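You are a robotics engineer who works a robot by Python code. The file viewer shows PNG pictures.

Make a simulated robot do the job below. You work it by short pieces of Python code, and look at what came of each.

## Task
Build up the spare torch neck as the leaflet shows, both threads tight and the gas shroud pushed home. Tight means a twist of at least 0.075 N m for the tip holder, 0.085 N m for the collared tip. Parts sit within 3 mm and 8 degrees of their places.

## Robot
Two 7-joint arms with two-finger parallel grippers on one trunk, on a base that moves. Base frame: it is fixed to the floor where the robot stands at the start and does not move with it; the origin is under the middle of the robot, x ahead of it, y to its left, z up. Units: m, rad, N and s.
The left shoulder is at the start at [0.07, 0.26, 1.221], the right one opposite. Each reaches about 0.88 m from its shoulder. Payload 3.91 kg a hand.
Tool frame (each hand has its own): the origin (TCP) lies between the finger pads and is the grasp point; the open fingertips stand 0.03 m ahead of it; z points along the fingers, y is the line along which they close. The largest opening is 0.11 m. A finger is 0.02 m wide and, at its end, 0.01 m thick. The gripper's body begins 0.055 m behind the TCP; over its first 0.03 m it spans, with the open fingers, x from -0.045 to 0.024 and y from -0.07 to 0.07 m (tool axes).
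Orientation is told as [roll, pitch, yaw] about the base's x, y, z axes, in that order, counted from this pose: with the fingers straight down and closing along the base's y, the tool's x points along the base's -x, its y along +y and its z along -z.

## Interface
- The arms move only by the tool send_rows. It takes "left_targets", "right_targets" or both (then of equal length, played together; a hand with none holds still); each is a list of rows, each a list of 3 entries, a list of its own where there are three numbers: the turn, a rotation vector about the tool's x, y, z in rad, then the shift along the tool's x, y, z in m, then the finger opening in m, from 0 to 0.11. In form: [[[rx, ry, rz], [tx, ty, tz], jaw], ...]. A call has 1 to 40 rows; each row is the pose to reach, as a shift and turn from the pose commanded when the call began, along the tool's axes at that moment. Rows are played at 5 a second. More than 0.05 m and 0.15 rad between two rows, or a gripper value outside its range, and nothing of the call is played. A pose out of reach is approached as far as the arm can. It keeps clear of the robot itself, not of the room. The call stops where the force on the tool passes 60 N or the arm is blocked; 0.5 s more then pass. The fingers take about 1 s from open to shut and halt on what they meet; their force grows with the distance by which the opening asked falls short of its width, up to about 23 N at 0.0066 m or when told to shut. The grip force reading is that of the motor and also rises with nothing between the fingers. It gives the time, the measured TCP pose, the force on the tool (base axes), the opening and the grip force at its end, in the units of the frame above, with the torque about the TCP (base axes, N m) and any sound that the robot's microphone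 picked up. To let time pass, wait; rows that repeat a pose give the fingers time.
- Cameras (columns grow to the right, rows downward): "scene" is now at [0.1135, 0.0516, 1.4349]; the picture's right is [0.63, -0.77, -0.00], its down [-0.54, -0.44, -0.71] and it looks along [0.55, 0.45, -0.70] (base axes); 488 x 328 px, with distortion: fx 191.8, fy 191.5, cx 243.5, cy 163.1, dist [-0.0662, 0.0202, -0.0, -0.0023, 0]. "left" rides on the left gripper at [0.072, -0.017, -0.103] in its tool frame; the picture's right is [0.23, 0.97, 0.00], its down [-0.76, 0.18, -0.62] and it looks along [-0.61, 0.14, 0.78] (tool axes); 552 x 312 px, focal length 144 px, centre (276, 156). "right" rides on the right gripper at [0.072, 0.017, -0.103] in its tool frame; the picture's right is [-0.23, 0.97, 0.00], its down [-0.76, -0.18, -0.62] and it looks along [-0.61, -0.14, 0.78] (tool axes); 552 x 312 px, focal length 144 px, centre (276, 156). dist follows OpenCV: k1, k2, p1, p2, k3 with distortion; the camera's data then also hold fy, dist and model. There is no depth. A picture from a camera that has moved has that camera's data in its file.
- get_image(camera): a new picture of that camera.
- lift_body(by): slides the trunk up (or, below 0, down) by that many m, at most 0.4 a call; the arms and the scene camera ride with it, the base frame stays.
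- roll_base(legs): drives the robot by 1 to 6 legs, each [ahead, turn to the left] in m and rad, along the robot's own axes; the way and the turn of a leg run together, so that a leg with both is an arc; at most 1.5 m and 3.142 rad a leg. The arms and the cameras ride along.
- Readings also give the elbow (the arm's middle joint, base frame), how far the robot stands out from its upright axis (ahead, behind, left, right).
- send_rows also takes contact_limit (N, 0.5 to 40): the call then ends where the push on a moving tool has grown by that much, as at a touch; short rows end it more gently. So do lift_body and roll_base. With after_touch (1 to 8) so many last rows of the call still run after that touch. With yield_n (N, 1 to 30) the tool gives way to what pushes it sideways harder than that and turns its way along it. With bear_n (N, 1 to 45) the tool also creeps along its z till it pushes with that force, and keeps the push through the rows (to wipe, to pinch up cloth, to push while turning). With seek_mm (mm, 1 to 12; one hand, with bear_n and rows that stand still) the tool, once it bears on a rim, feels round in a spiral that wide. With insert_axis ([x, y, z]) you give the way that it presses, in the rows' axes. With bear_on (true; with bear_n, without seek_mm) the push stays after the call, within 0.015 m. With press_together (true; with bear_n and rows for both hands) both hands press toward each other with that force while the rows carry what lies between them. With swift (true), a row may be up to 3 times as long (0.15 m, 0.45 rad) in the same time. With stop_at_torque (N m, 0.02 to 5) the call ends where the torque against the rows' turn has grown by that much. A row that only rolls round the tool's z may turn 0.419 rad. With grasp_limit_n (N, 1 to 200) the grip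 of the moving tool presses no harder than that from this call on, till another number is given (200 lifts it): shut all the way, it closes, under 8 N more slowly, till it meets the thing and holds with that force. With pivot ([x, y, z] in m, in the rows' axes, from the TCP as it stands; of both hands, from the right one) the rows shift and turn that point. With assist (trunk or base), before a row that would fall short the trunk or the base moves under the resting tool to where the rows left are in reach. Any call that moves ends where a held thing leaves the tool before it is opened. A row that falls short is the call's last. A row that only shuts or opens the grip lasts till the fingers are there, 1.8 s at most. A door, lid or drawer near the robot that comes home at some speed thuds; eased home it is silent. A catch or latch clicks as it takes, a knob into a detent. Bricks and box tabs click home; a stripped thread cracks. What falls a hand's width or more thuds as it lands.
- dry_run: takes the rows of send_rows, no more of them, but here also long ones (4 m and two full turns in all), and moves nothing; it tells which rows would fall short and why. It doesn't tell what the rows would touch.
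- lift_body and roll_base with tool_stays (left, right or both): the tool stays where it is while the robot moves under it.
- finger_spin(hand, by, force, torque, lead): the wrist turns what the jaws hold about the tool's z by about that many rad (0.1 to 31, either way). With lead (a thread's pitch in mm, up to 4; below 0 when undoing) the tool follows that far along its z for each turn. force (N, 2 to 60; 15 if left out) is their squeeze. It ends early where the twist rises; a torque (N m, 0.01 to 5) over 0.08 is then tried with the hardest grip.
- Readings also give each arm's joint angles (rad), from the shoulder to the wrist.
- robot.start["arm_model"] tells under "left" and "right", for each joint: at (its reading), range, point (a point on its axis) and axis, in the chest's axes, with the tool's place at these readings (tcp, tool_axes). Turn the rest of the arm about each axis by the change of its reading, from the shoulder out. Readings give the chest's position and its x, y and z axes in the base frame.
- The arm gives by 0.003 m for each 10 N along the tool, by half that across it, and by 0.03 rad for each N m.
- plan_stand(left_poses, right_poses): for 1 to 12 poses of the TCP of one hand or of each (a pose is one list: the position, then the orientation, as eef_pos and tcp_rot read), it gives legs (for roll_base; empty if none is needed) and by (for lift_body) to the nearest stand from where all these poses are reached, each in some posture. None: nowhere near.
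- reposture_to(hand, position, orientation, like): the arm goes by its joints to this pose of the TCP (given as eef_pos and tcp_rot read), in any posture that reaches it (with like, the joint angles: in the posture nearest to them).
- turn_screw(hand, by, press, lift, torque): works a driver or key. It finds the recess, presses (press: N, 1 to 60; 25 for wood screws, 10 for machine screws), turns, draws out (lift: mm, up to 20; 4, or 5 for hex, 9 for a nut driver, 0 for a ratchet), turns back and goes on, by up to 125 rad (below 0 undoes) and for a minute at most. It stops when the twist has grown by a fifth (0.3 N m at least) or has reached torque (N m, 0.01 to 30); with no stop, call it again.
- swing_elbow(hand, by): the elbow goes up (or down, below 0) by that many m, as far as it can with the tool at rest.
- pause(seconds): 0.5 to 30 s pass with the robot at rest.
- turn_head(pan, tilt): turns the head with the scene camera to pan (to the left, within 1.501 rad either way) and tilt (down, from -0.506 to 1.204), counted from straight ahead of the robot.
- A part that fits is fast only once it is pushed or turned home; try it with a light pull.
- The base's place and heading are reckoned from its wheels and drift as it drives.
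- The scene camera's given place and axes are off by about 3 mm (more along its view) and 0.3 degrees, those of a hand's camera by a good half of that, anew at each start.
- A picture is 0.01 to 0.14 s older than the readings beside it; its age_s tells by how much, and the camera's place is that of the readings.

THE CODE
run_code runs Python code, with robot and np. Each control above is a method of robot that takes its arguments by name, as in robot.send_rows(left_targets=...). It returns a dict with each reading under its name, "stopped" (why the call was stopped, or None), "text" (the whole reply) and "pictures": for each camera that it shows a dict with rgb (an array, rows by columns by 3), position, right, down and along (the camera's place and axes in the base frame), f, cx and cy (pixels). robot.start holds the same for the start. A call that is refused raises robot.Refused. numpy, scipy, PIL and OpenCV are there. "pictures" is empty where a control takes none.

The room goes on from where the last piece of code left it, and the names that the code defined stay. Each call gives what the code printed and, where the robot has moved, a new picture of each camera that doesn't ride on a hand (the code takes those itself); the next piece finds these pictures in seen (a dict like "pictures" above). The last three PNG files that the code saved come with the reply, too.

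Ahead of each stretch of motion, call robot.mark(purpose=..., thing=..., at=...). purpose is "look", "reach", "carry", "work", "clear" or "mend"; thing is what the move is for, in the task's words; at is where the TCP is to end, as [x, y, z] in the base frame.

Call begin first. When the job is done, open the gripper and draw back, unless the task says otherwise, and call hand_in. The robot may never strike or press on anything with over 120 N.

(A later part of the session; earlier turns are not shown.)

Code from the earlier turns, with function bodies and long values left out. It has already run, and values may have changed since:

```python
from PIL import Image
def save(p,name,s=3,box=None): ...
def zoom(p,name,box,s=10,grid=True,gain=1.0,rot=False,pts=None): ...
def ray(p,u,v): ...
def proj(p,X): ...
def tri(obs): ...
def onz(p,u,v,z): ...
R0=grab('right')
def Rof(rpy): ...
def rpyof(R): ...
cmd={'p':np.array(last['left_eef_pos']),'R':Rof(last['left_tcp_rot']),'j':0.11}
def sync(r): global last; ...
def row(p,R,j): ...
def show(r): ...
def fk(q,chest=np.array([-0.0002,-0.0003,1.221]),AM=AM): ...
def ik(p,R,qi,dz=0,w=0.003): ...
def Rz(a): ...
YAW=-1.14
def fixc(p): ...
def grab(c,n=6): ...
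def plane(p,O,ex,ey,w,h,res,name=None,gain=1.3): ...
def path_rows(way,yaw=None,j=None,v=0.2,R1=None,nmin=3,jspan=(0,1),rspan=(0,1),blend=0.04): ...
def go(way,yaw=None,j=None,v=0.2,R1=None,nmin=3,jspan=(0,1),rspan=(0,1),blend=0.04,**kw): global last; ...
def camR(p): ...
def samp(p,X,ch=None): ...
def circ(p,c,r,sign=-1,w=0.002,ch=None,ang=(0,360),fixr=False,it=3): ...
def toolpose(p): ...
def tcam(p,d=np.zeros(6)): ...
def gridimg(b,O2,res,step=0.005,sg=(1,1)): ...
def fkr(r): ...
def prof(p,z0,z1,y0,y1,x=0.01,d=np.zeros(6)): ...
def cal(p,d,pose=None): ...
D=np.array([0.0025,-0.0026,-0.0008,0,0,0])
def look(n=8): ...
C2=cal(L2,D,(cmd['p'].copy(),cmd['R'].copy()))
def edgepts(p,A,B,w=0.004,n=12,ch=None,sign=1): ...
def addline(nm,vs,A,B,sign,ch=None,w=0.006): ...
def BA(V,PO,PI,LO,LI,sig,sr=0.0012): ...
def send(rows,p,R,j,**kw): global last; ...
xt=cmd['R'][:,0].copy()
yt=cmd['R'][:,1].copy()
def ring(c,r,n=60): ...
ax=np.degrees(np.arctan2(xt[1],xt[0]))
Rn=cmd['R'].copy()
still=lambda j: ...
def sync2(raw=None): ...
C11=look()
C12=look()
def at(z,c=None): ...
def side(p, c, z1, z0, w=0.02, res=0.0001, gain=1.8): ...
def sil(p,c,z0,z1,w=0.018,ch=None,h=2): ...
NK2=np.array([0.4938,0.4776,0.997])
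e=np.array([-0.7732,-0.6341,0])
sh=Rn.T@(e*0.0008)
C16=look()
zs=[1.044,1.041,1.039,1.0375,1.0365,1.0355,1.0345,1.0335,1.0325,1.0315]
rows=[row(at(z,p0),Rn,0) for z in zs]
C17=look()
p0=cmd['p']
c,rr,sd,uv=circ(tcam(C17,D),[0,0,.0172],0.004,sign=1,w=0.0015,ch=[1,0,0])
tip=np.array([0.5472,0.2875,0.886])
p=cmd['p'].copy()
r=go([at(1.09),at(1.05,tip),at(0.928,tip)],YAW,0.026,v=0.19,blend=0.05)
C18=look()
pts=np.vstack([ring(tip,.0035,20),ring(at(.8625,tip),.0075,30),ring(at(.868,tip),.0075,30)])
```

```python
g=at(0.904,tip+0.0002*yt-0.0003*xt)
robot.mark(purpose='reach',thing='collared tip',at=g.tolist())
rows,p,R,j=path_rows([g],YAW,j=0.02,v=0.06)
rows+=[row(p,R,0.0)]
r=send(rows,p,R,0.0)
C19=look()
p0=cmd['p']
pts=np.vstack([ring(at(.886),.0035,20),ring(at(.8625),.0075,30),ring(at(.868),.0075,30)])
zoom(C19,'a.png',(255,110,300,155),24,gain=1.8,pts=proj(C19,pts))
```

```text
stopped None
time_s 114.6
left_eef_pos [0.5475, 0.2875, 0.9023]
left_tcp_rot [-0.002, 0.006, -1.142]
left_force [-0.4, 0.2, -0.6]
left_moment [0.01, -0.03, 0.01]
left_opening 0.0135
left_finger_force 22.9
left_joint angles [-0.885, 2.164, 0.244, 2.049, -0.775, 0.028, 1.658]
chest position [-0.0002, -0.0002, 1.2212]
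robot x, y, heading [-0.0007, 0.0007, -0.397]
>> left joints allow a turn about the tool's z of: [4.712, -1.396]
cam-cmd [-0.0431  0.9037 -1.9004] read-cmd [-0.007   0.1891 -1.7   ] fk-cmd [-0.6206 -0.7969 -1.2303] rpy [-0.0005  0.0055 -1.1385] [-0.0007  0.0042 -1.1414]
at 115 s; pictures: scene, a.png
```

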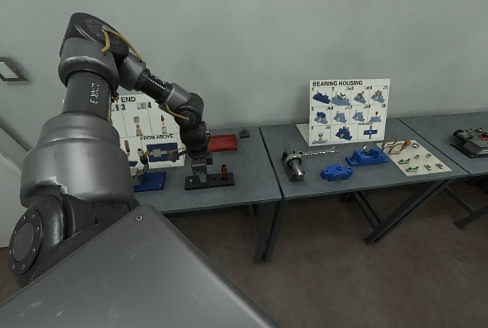

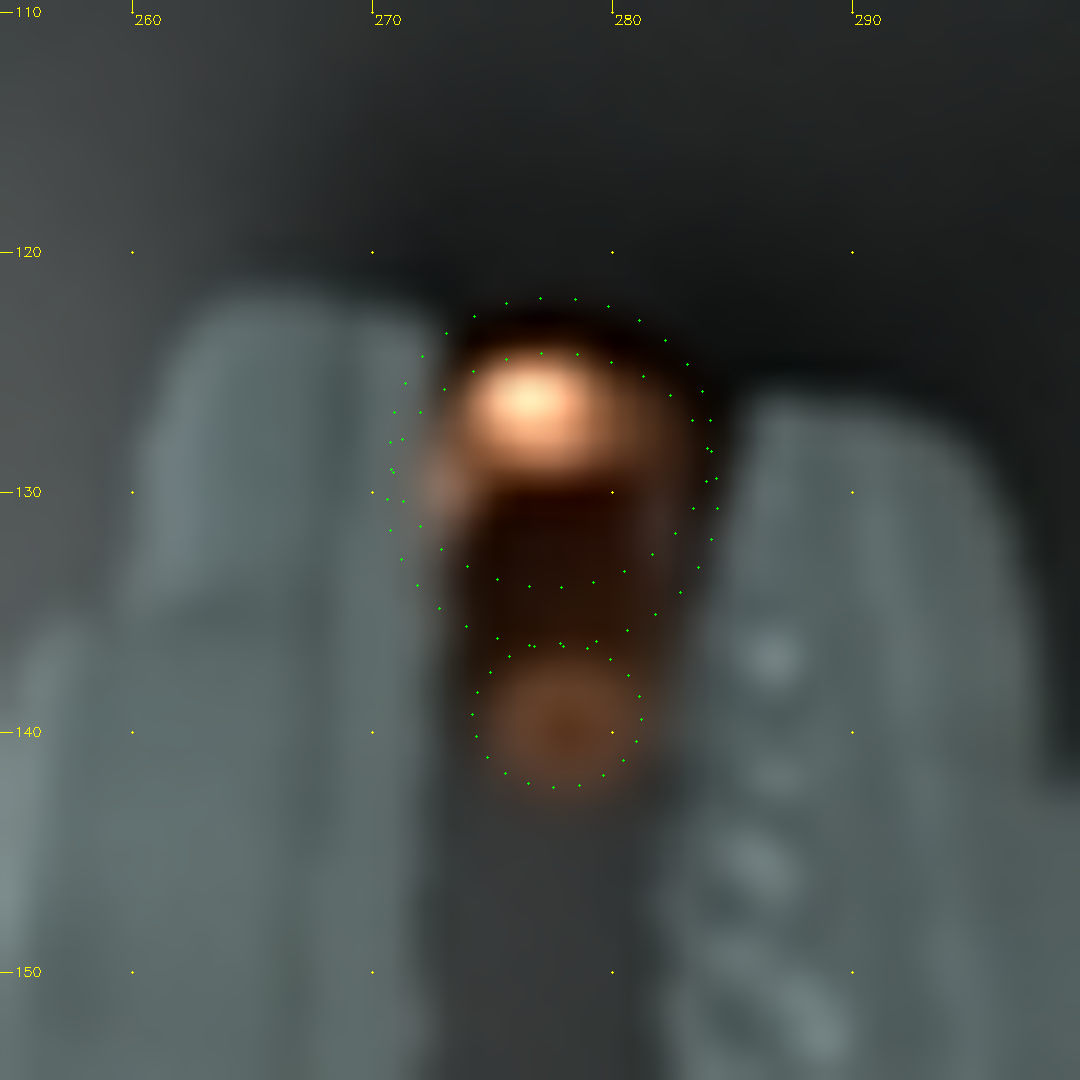

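```python
p0=cmd['p'].copy();R=cmd['R']
g=at(0.898,p0)
robot.mark(purpose='mend',thing='collared tip',at=g.tolist())
rows=[row(p0,R,0.02),row(at(0.901,p0),R,0.02),row(g,R,0.02),row(g,R,0.02),row(g,R,0.0)]
r=send(rows,g,R,0.0)
C20=look()
p0=cmd['p']
pts=np.vstack([ring(at(.887),.0035,20),ring(at(.8635),.0075,30),ring(at(.869),.0075,30)])
zoom(C20,'a.png',(255,110,300,155),24,gain=1.8,pts=proj(C20,pts))
```

```text
stopped None
time_s 116.5
left_eef_pos [0.5484, 0.2868, 0.8969]
left_tcp_rot [-0.002, 0.004, -1.142]
left_force [0.2, 0.3, -0.5]
left_moment [-0.05, 0.03, -0.01]
left_opening 0.0139
left_finger_force 22.8
left_joint angles [-0.906, 2.166, 0.248, 2.04, -0.764, 0.023, 1.655]
chest position [-0.0003, -0.0003, 1.2212]
robot x, y, heading [-0.0007, 0.0007, -0.397]
>> left_mean force: [-0.05, -0.2, 0.02]
>> right_mean force: [0.17, -0.16, -0.15]
>> left joints allow a turn about the tool's z of: [4.712, -1.396]
cam-cmd [ 1.2089  0.7868 -0.1877] read-cmd [ 0.893  -0.5109 -1.1   ] fk-cmd [-0.381  -0.987  -0.7773] rpy [-0.001   0.0038 -1.1416] [-0.0025  0.0047 -1.1414]
at 117 s; pictures: scene, a.png
```

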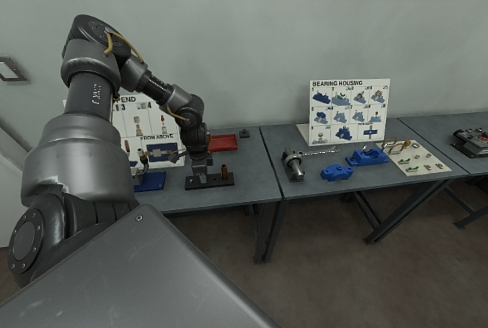

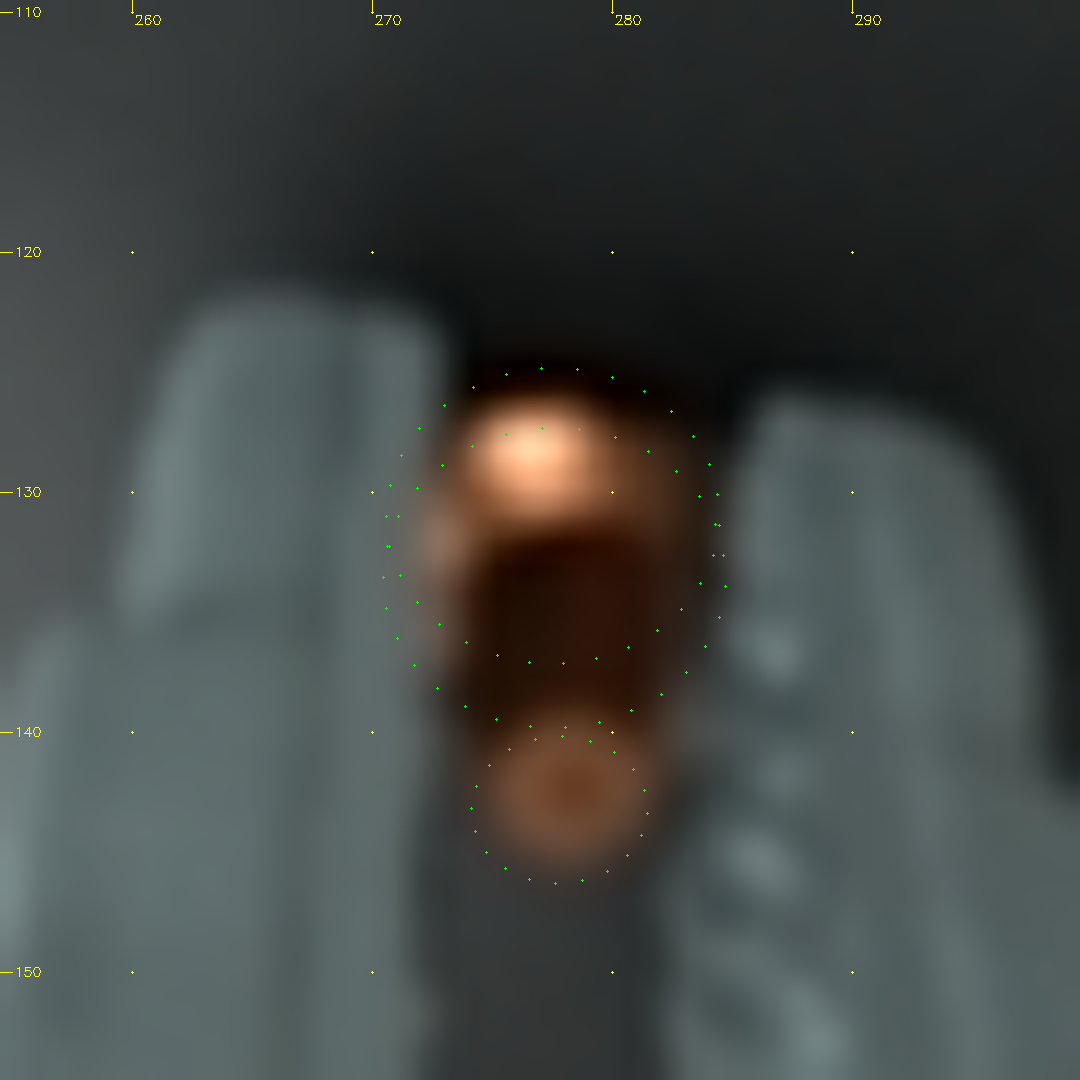

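```python
NK3=np.array([0.4936,0.4780,0.997])
robot.mark(purpose='carry',thing='collared tip',at=at(1.076,NK3).tolist())
r=go([at(1.05,g),at(1.085,NK3-xt*0.03),at(1.076,NK3)],v=0.18,blend=0.08)
C21=look();p0=cmd['p']
HT=at(1.0187)
ci,ri,sd,uvi=circ(C21,HT,0.0102,w=0.002,ch=[0,0,1],ang=(ax-100,ax+80));print(ci-p0,ri,sd,uvi)
pts=np.vstack([ring(HT,.01),ring(HT,.006,30),ring(at(.997),.01),ring(at(.978),.0125),ring(p0-[0,0,.0115],.0035,20),ring(p0-[0,0,.035],.0075,30)])
zoom(C21,'a.png',(255,95,300,152),21,gain=1.6,pts=proj(C21,pts))
print(sil(C21,p0,0.968,0.978,ch=[0,0,1]));print(sil(C21,p0,1.0,1.015,ch=[0,0,1]))
Image.fromarray(np.hstack([side(C21,p0,1.08,0.95,gain=1.4),side(C20,C20['cmd'][0],1.08-0.178,0.95-0.178,gain=1.4)[:1300]])).save('b.png')
```

```text
stopped None
time_s 119.6
left_eef_pos [0.4933, 0.4773, 1.0755]
left_tcp_rot [0.0, 0.001, -1.142]
left_force [1.2, -0.2, -0.4]
left_moment [0.01, 0.01, -0.01]
left_opening 0.0139
left_finger_force 22.5
left_joint angles [0.333, 2.098, -0.539, 1.963, -1.229, 0.398, 1.061]
chest position [-0.0004, 0.0001, 1.2212]
robot x, y, heading [-0.0007, 0.0007, -0.397]
>> left joints allow a turn about the tool's z of: [4.189, -1.92]
cam-cmd [ 0.0073 -0.5744 -1.0321] read-cmd [-0.3 -0.7 -0.5] fk-cmd [-0.631  -1.2237 -0.7052] rpy [ 0.0008  0.0006 -1.1383] [-0.0017 -0.0003 -1.1409]
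[-0.0007  0.0009 -0.0573] 0.010274181062202627 0.0005905073643590832 [277.3391 120.9766]
([(-14.25, -26), (-11.25, 10), (-9.1, -2), (-5.75, 10), (0.6, -2), (5.85, -11), (12.15, 12)], array([-0.7732, -0.6341,  0.    ]))
([(-13.1, -2), (-10.4, 17), (-6.3, -16), (2.8, 14), (6.4, 13), (9.8, -15), (12.6, 2)], array([-0.7732, -0.6341,  0.    ]))
Traceback (most recent call last):
  File "code38", line 11, in <module>
    Image.fromarray(np.hstack([side(C21,p0,1.08,0.95,gain=1.4),side(C20,C20['cmd'][0],1.08-0.178,0.95-0.178,gain=1.4)[:1300]])).save('b.png')
                    ~~~~~~~~~^^^^^^^^^^^^^^^^^^^^^^^^^^^^^^^^^^^^^^^^^^^^^^^^^^^^^^^^^^^^^^^^^^^^^^^^^^^^^^^^^^^^^^^^^^^^^^^^^
ValueError: all the input array dimensions except for the concatenation axis must match exactly, but along dimension 0, the array at index 0 has size 1301 and the array at index 1 has size 1300
at 120 s; pictures: scene, a.png
```

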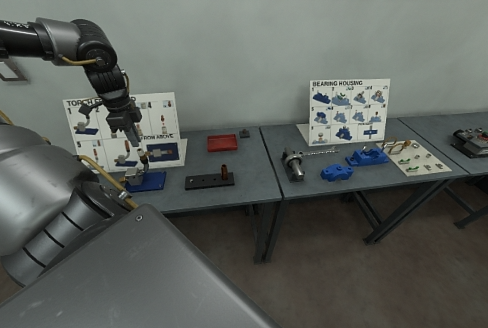

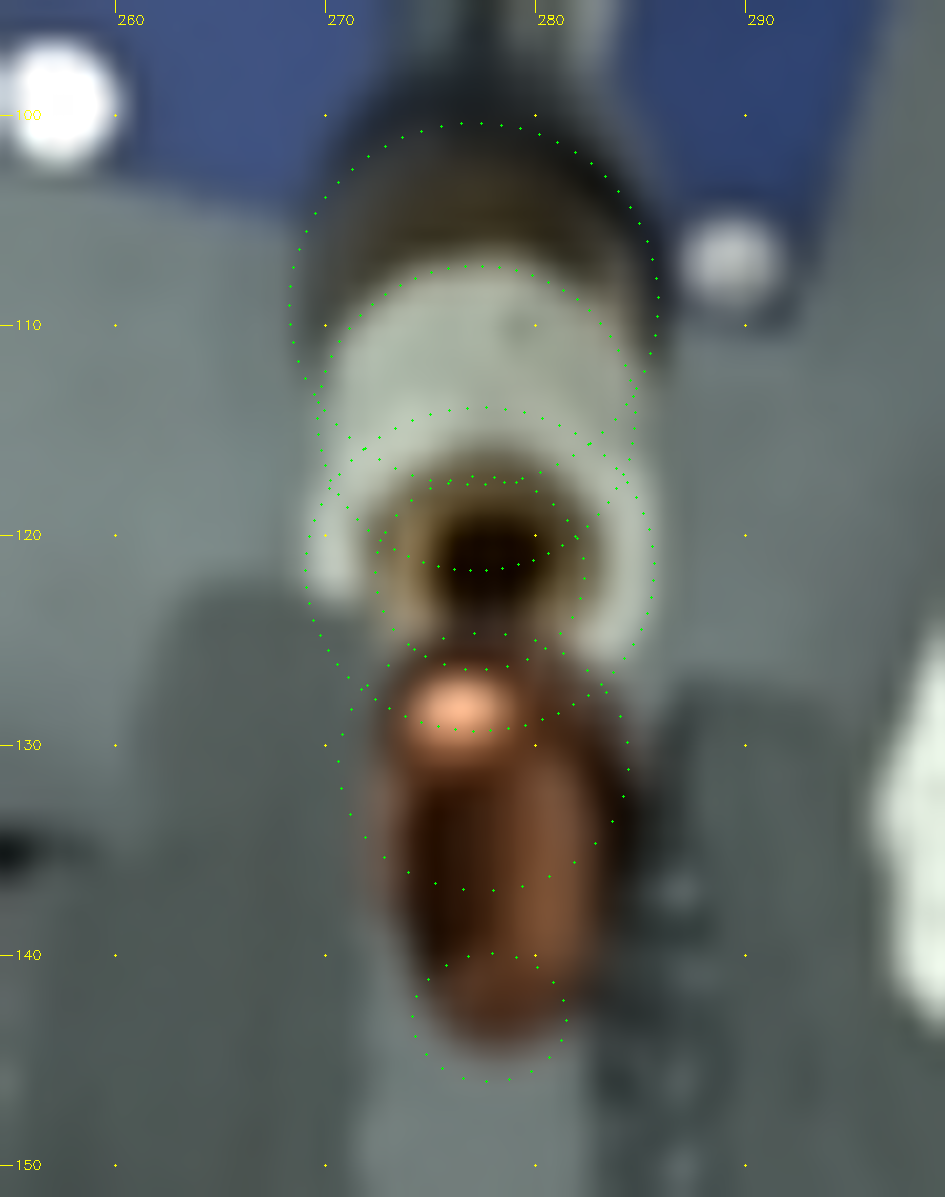

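```python
NK4=NK3+0.0009*xt+0.0003*yt
robot.mark(purpose='carry',thing='collared tip',at=at(1.059,NK4).tolist())
zs=[1.073,1.069,1.066,1.064]+list(np.arange(1.063,1.0525,-0.001))
rows=[row(at(z,NK4),Rn,0) for z in zs]
r=send(rows,at(zs[-1],NK4),Rn,0,contact_limit=4)
cmd['p']=at(cmd['p'][2],NK4);cmd['R']=Rn
C22=look();p0=cmd['p']
HT=at(1.0187)
pts=np.vstack([ring(HT,.01),ring(at(.997),.01),ring(at(.978),.0125),ring(p0-[0,0,.0115],.0035,20),ring(p0-[0,0,.035],.0075,30)])
zoom(C22,'a.png',(255,95,300,152),21,gain=1.6,pts=proj(C22,pts))
print(sil(C22,p0,0.968,0.978,ch=[0,0,1]));print(sil(C22,p0,0.998,1.006,ch=[0,0,1]))
```

```text
stopped stopped in row 11 (left hand): the force on the tool changed by as much as was asked; the commanded pose now lies on the row's line, as far along as the tool got
time_s 122.3
left_eef_pos [0.494, 0.4769, 1.0572]
left_tcp_rot [0.001, 0.003, -1.138]
left_force [0.4, 0.2, -0.5]
left_moment [-0.02, 0.01, -0.01]
left_opening 0.0131
left_finger_force 23.8
left_joint angles [0.339, 2.07, -0.572, 1.969, -1.211, 0.36, 1.066]
chest position [-0.0003, -0.0004, 1.2212]
robot x, y, heading [-0.0007, 0.0007, -0.397]
>> left joints allow a turn about the tool's z of: [4.189, -1.92]
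>> stopped in row 11 (left hand): the force on the tool changed by as much as was asked; the commanded pose now lies on the row's line, as far along as the tool got
cam-cmd [-0.4911  0.0709  0.5736] read-cmd [ 0.5032 -2.043   0.    ] fk-cmd [-0.5217 -1.9698  1.3364] rpy [-0.0005  0.003  -1.1379] [-0.0017 -0.     -1.1416]
([(-12.95, -20), (-9.9, 5), (-5.65, 10), (-2.1, 6), (1.25, -2), (6.15, -8), (12.85, 12)], array([-0.7732, -0.6341,  0.    ]))
([(-12.5, -2), (-10.05, 18), (-7.45, -16), (-2.15, -2), (2.95, -5), (5.85, 12), (9.9, -5), (17.1, 6)], array([-0.7732, -0.6341,  0.    ]))
at 122 s; pictures: scene, a.png
```

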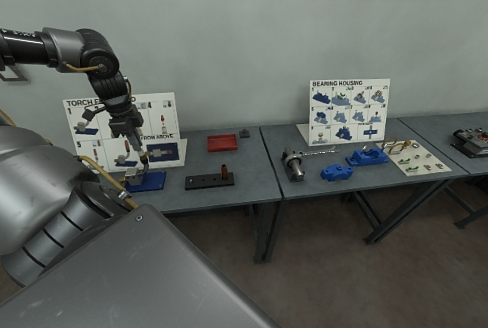

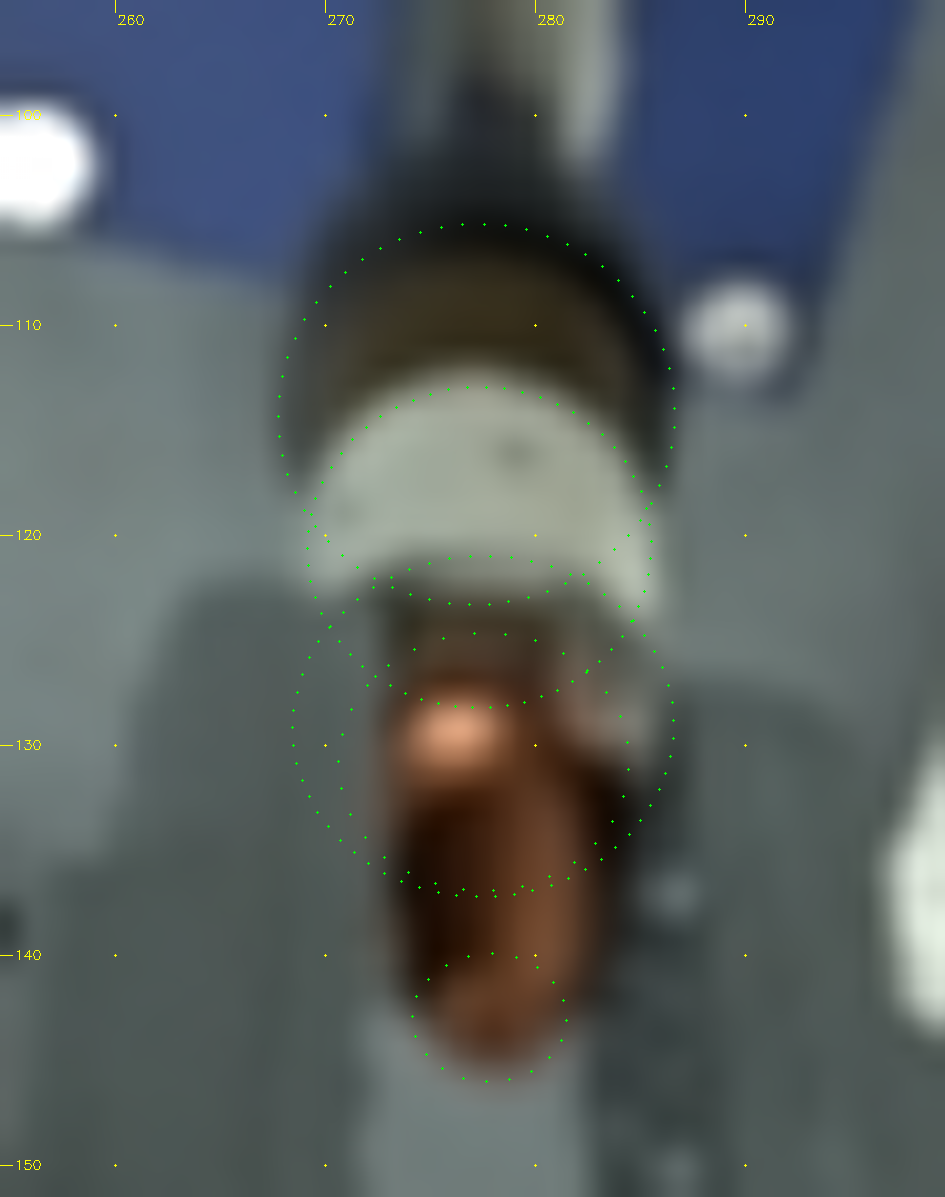

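```python
robot.mark(purpose='work',thing='collared tip',at=at(1.054,NK3).tolist())
r=robot.finger_spin(hand='left',by=12.6,lead=1.0,torque=0.13);sync(r);show(r)
sync2();cmd['j']=r['left_opening']
C23=look();p0=cmd['p']
HT=at(1.0187)
pts=np.vstack([ring(HT,.01),ring(at(.997),.01),ring(at(.978),.0125),ring(at(1.0187+0.0235),.0035,20),ring(at(1.0187+.0055),.0075,30)])
zoom(C23,'a.png',(255,95,300,152),21,gain=1.6,pts=proj(C23,pts))
```

```text
stopped None
time_s 147.4
left_eef_pos [0.4932, 0.4781, 1.0568]
left_tcp_rot [0.003, 0.003, 1.958]
left_force [0.5, 1.3, 0.2]
left_moment [-0.02, 0.0, 0.01]
left_opening 0.0227
left_finger_force 0.0
left_joint angles [0.185, 2.196, -0.639, 1.986, -0.953, 0.408, -2.073]
chest position [-0.0003, -0.0002, 1.2212]
robot x, y, heading [-0.0006, 0.0007, -0.397]
>> left_mean force: [-0.38, -0.39, -0.17]
>> right_mean force: [-0.08, 0.04, 0.33]
>> fingers rolled: 12.601
>> strokes: 5
synced [0.4937 0.4775 1.0565] [0.0027 0.0027 1.959 ]
cam-cmd [ 0.529   0.3878 -0.4542] read-cmd [-0.4506  0.6172  0.3327] fk-cmd [-0.8284  0.745  -0.1786] rpy [0.0028 0.0033 1.9595] [0.0023 0.0019 1.9594]
at 147 s; pictures: scene, a.png
```

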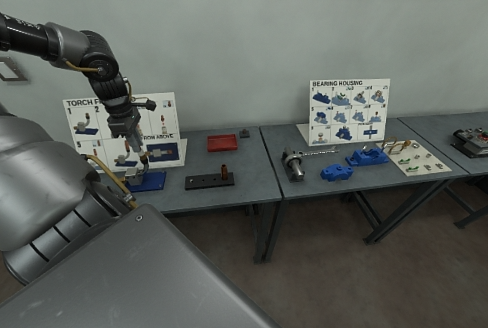

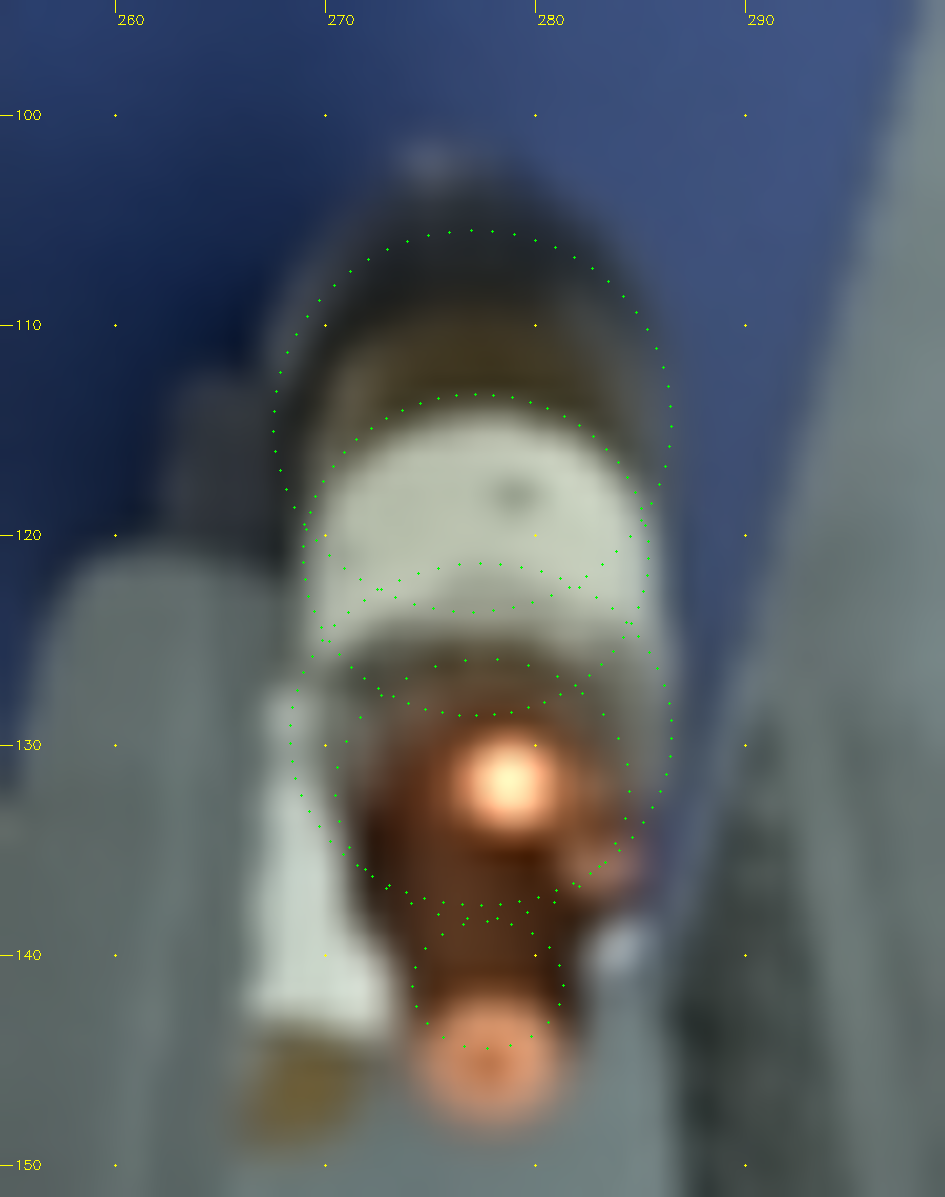

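```python
r=robot.finger_spin(hand='left',by=22,lead=1.0,torque=0.13);sync(r);show(r)
sync2();cmd['j']=r['left_opening']
C24=look();p0=cmd['p']
HT=at(1.0187)
pts=np.vstack([ring(HT,.01),ring(at(.997),.01),ring(at(.978),.0125),ring(at(1.0187+0.0235),.0035,20),ring(at(1.0187+.0055),.0075,30)])
zoom(C24,'a.png',(255,95,300,152),21,gain=1.6,pts=proj(C24,pts))
```

```text
stopped the twist at the wrist rose to the torque asked for
time_s 187.1
left_eef_pos [0.4936, 0.4781, 1.0547]
left_tcp_rot [0.0, 0.012, 3.035]
left_force [0.5, 0.3, -0.5]
left_moment [0.02, -0.02, -0.01]
left_opening 0.0227
left_finger_force 0.0
left_joint angles [0.29, 2.119, -0.616, 1.983, -1.093, 0.365, -1.021]
chest position [-0.0003, -0.0002, 1.2212]
robot x, y, heading [-0.0007, 0.0007, -0.397]
>> left_mean force: [0.21, -0.11, 0.25]
>> right_mean force: [0.07, -0.13, 0.4]
>> fingers rolled: 12.2
>> strokes: 7
synced [0.4939 0.4779 1.0542] [0.0006 0.0123 3.0358]
cam-cmd [ 0.2644  0.9839 -1.1035] read-cmd [-0.3121  0.2404  0.5229] fk-cmd [-0.7023  0.5257  0.2807] rpy [0.0006 0.0132 3.0359] [0.0013 0.0118 3.0365]
at 187 s; pictures: scene, a.png
```

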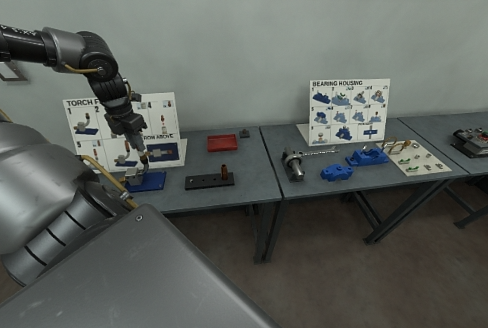

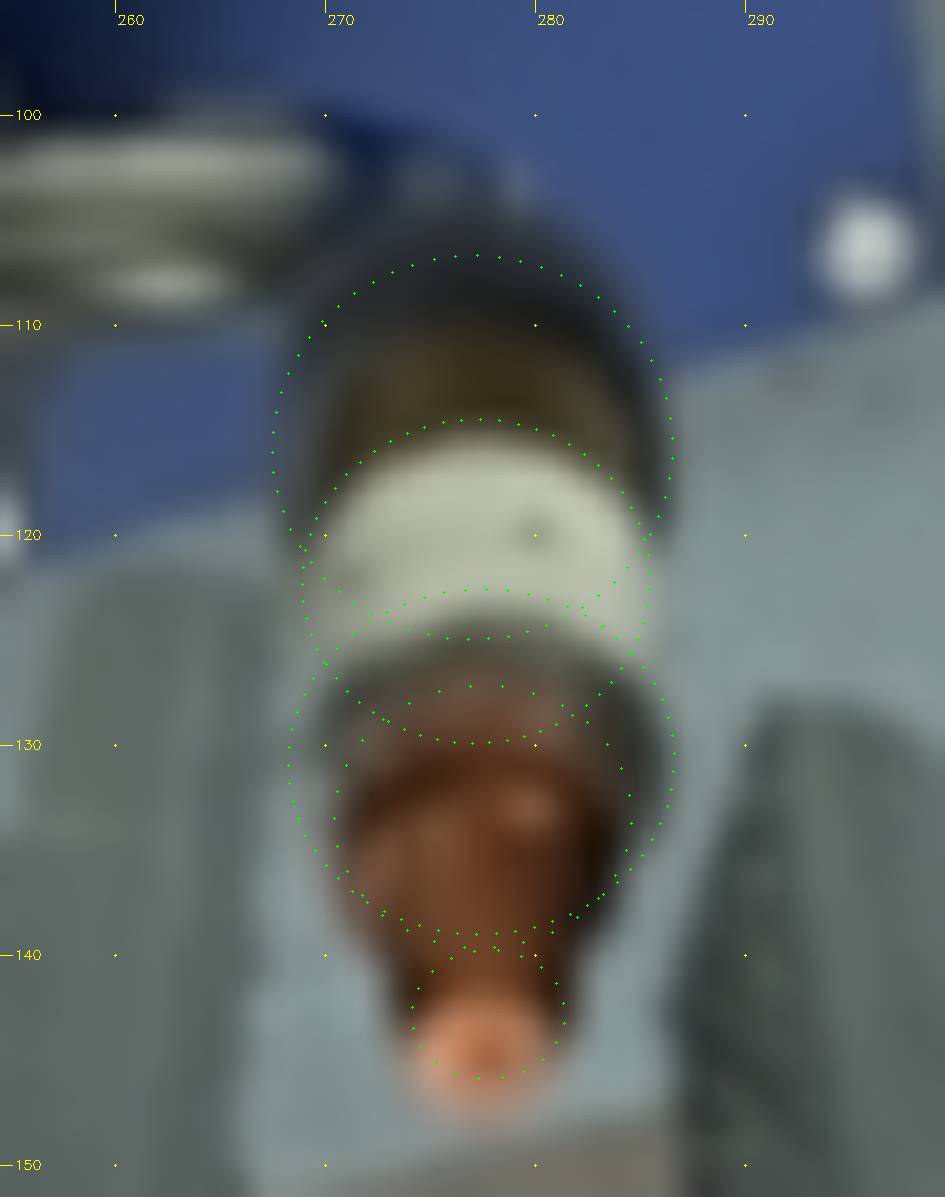

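```python
sh=np.array([0.5819,0.2108,0.9342])
cmd['R']=Rof([0.0006,0.014,3.0358])
robot.mark(purpose='reach',thing='gas shroud',at=at(0.978,sh).tolist())
r=go([at(1.115),at(1.08,sh),at(0.978,sh)],YAW,0.042,v=0.18,rspan=(0.06,0.97),blend=0.05)
C25=look()
c,rr,sd,uv=circ(C25,sh,0.0105,w=0.003,ch=[1,0,-.5]);print(c,rr,sd,uv)
c2,rr,sd,uv=circ(C25,c,0.0075,sign=1,w=0.002,ch=[1,0,0]);print(c2,rr,sd,uv)
zoom(C25,'a.png',(245,85,310,150),16,gain=1.8,pts=proj(C25,np.vstack([ring(c2,.0105),ring(at(.8625,c2),.0125)])))
print(sil(C25,c2,0.87,0.89,ch=[0,0,1]));print(sil(C25,c2,0.895,0.91,ch=[0,0,1]))
Image.fromarray(np.hstack([side(C25,c2,.97,0.83),side(C2,c2,.97,0.83),side(R0,c2,.97,0.83)])).save('b.png')
```

```text
stopped None
time_s 192.4
left_eef_pos [0.582, 0.2119, 0.9796]
left_tcp_rot [-0.002, 0.003, -1.138]
left_force [-0.3, 0.8, 0.6]
left_moment [0.0, -0.01, -0.01]
left_opening 0.0427
left_finger_force 0.0
left_joint angles [-0.833, 2.339, 0.419, 2.002, -0.871, 0.229, 1.82]
chest position [-0.0002, -0.0003, 1.2212]
robot x, y, heading [-0.0006, 0.0007, -0.397]
>> left joints allow a turn about the tool's z of: [4.887, -1.222]
cam-cmd [-0.8981  2.1095 -0.3366] read-cmd [0.1 1.1 1.6] fk-cmd [-0.3284  0.9109  0.3266] rpy [-0.0015  0.0058 -1.136 ] [-0.0017  0.0045 -1.1372]
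[0.5816 0.2106 0.9342] 0.010275401090501336 0.0001549155956631988 [277.0887 127.1281]
[0.5815 0.2108 0.9342] 0.0069429034618920795 8.687545936487522e-05 [277.1828 126.9354]
([(-12.35, -7), (12.2, 10)], array([-0.7756, -0.6313,  0.    ]))
([(-11.75, -5), (-6.4, -2), (2.9, 2), (12.5, 8)], array([-0.7756, -0.6313,  0.    ]))
at 192 s; pictures: scene, a.png, b.png
```

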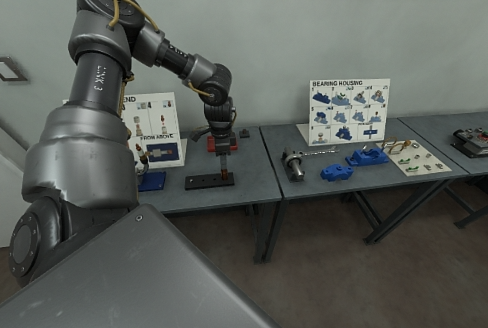

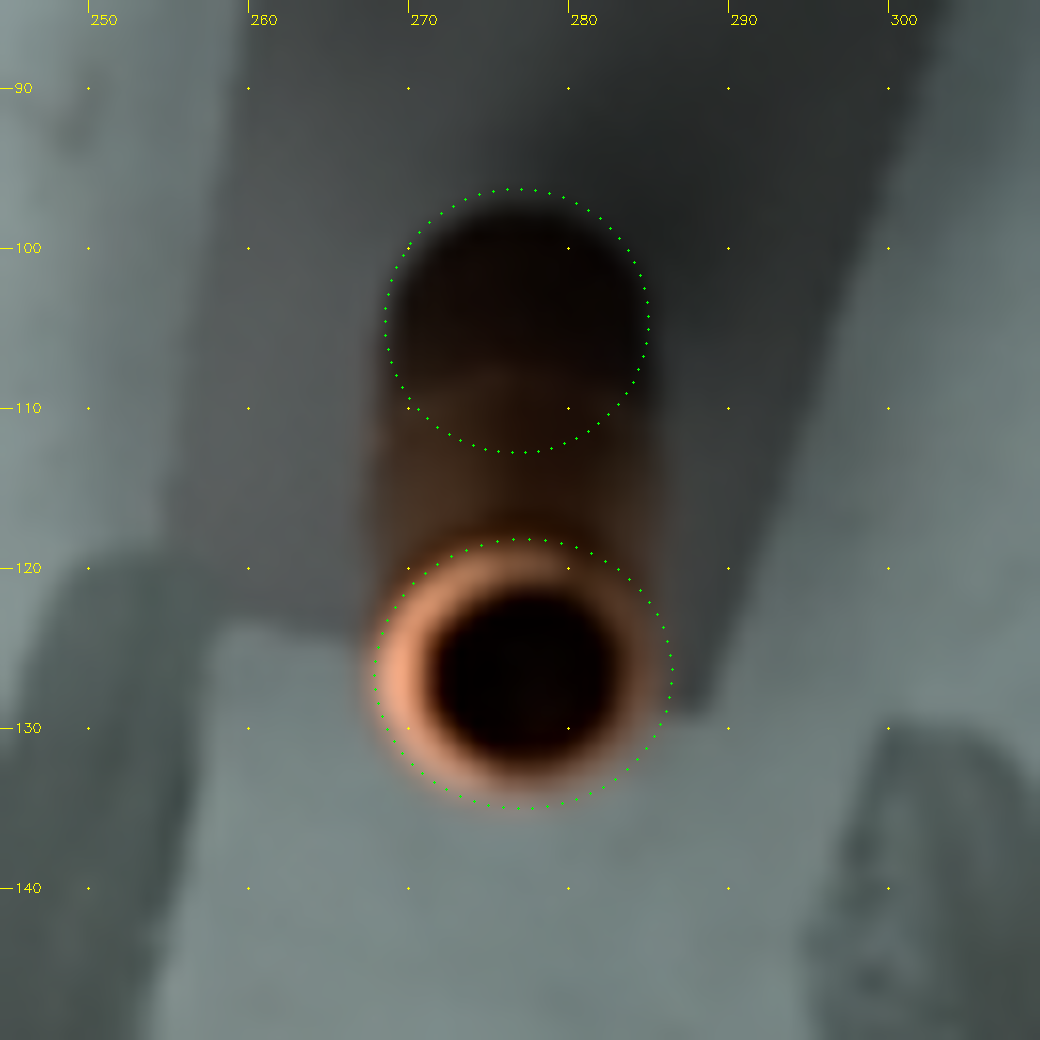

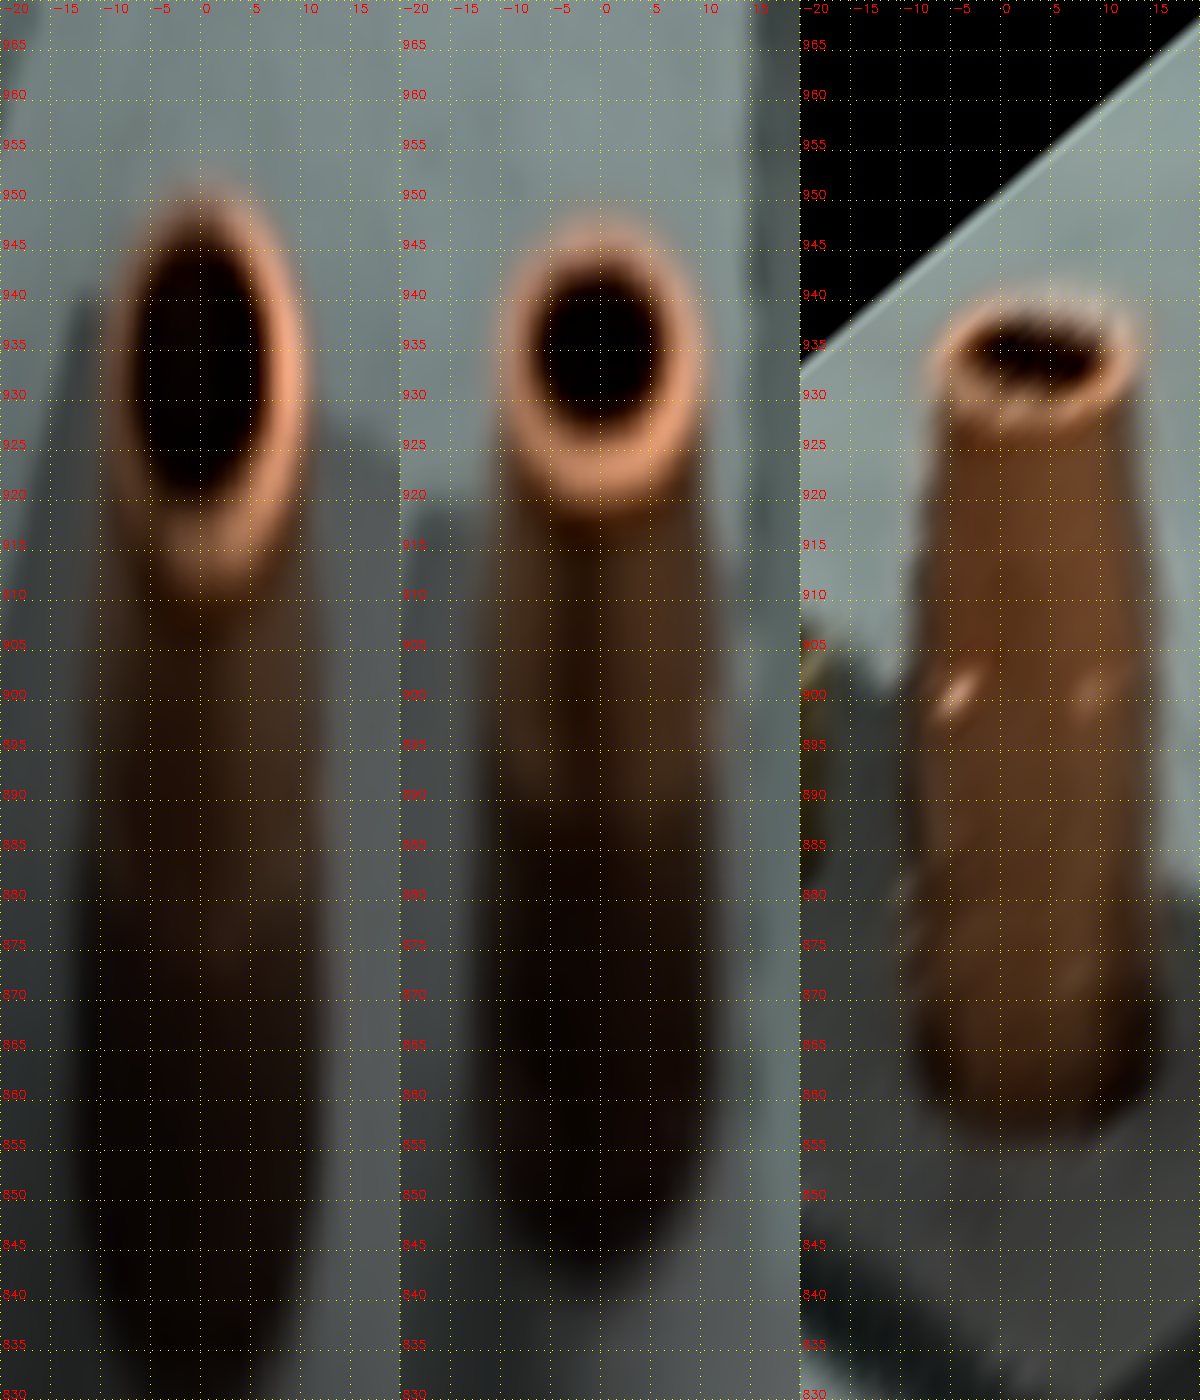

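```python
cmd['R']=Rof([-0.001,0.003,-1.138])
g=at(0.906,c2-0.0003*xt+np.array([-0.0001,0,0]))
robot.mark(purpose='reach',thing='gas shroud',at=g.tolist())
rows,p,R,j=path_rows([g],YAW,j=0.037,v=0.1)
rows+=[row(p,R,0.0)]
r=send(rows,p,R,0.0)
C26=look();p0=cmd['p']
zoom(C26,'a.png',(245,105,315,185),14,gain=2,pts=proj(C26,np.vstack([ring(at(.9342),.0105),ring(at(.8625),.0125)])))
```

```text
stopped None
time_s 194.3
left_eef_pos [0.5828, 0.2119, 0.9068]
left_tcp_rot [-0.002, -0.002, -1.136]
left_force [0.1, -1.5, 1.1]
left_moment [-0.01, 0.0, 0.03]
left_opening 0.0255
left_finger_force 23.5
left_joint angles [-1.028, 2.34, 0.421, 1.948, -0.759, 0.105, 1.801]
chest position [-0.0005, -0.0004, 1.2212]
robot x, y, heading [-0.0007, 0.0007, -0.397]
>> left joints allow a turn about the tool's z of: [4.887, -1.222]
cam-cmd [1.7461 3.1106 1.2996] read-cmd [1.2544 1.3534 0.8   ] fk-cmd [0.4832 0.7488 1.2663] rpy [-0.0026 -0.0006 -1.1341] [-0.0038 -0.0048 -1.1371]
at 194 s; pictures: scene, a.png
```

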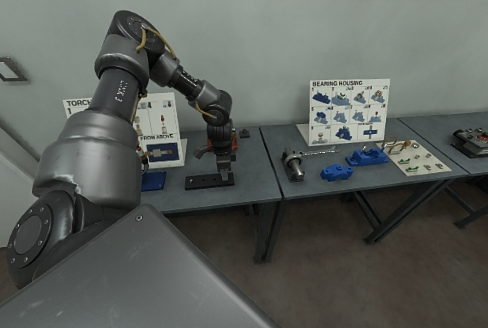

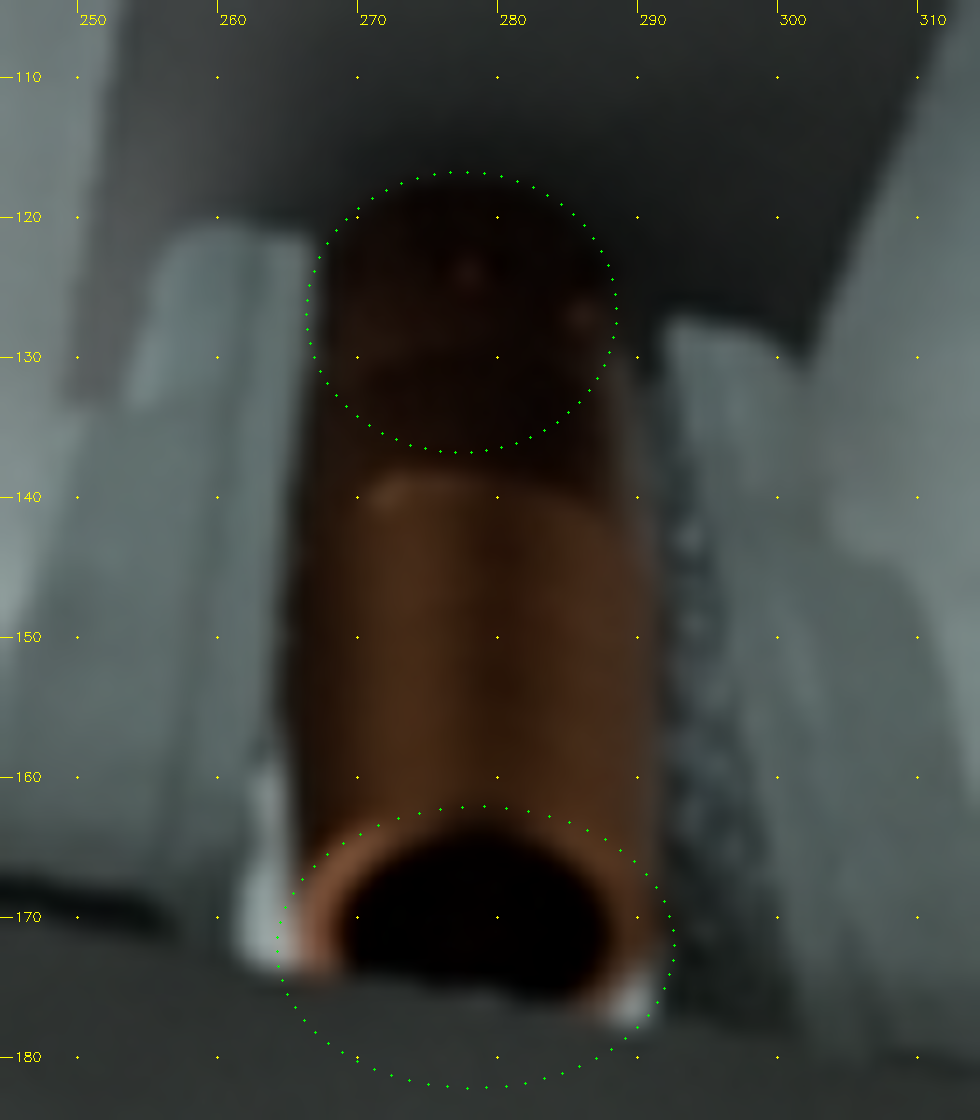

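```python
cmd['p']=cmd['p']+np.array([0.0005,0.0009,0.0008]);cmd['R']=Rof([-0.0015,-0.0005,-1.137])
NK5=np.array([0.4935,0.4777,0.997])
robot.mark(purpose='carry',thing='gas shroud',at=at(1.1,NK5).tolist())
r=go([at(1.07),at(1.115,NK5-xt*0.025),at(1.1,NK5)],YAW,v=0.18,blend=0.08)
C27=look();p0=cmd['p']
pts=np.vstack([ring(at(1.0187),.01),ring(at(.997),.01),ring(at(.978),.0125),ring(p0-[0,0,.0443],.0125),ring(p0+[0,0,.0274],.0105)])
zoom(C27,'a.png',(250,85,305,180),13,gain=1.6,pts=proj(C27,pts))
print(sil(C27,p0,0.964,0.974,ch=[0,0,1]));print(sil(C27,p0,1.0,1.015,ch=[0,0,1]));print(sil(C27,p0,1.045,1.056,ch=[0,0,1]))
Image.fromarray(side(C27,p0,1.08,0.94,gain=1.4)).save('b.png')
S=grab('scene');zoom(S,'c.png',(110,105,175,180),14,gain=1.4)
```

```text
stopped None
time_s 198.4
left_eef_pos [0.4925, 0.4773, 1.0992]
left_tcp_rot [-0.002, -0.002, -1.136]
left_force [0.1, 0.1, -1.4]
left_moment [-0.02, 0.02, -0.02]
left_opening 0.0255
left_finger_force 23.3
left_joint angles [0.279, 2.187, -0.538, 1.951, -1.154, 0.476, 1.061]
chest position [-0.0002, -0.0006, 1.2218]
robot x, y, heading [-0.0006, 0.0007, -0.397]
>> left joints allow a turn about the tool's z of: [4.189, -1.92]
cam-cmd [-1.5555  2.3419 -1.0429] read-cmd [-1.  -0.4 -0.8] fk-cmd [-0.4179  0.019  -1.2773] rpy [-0.002  -0.0027 -1.1373] [-0.003  -0.0027 -1.136 ]
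([(-16.45, -8), (-14.35, -9), (-11.0, 6), (-8.75, -6), (-4.65, 11), (4.95, -8), (11.9, 8)], array([-0.7732, -0.6341,  0.    ]))
([(-13.4, -2), (-10.35, 6), (-6.4, -9), (-0.5, 13), (3.4, -7), (6.15, 14), (9.4, -17)], array([-0.7732, -0.6341,  0.    ]))
([(-12.05, -9), (-8.1, -7), (-4.25, -2), (0.8, 2), (2.45, -3), (12.1, 13), (16.25, -3)], array([-0.7732, -0.6341,  0.    ]))
at 198 s; pictures: scene, a.png, b.png, c.png
```

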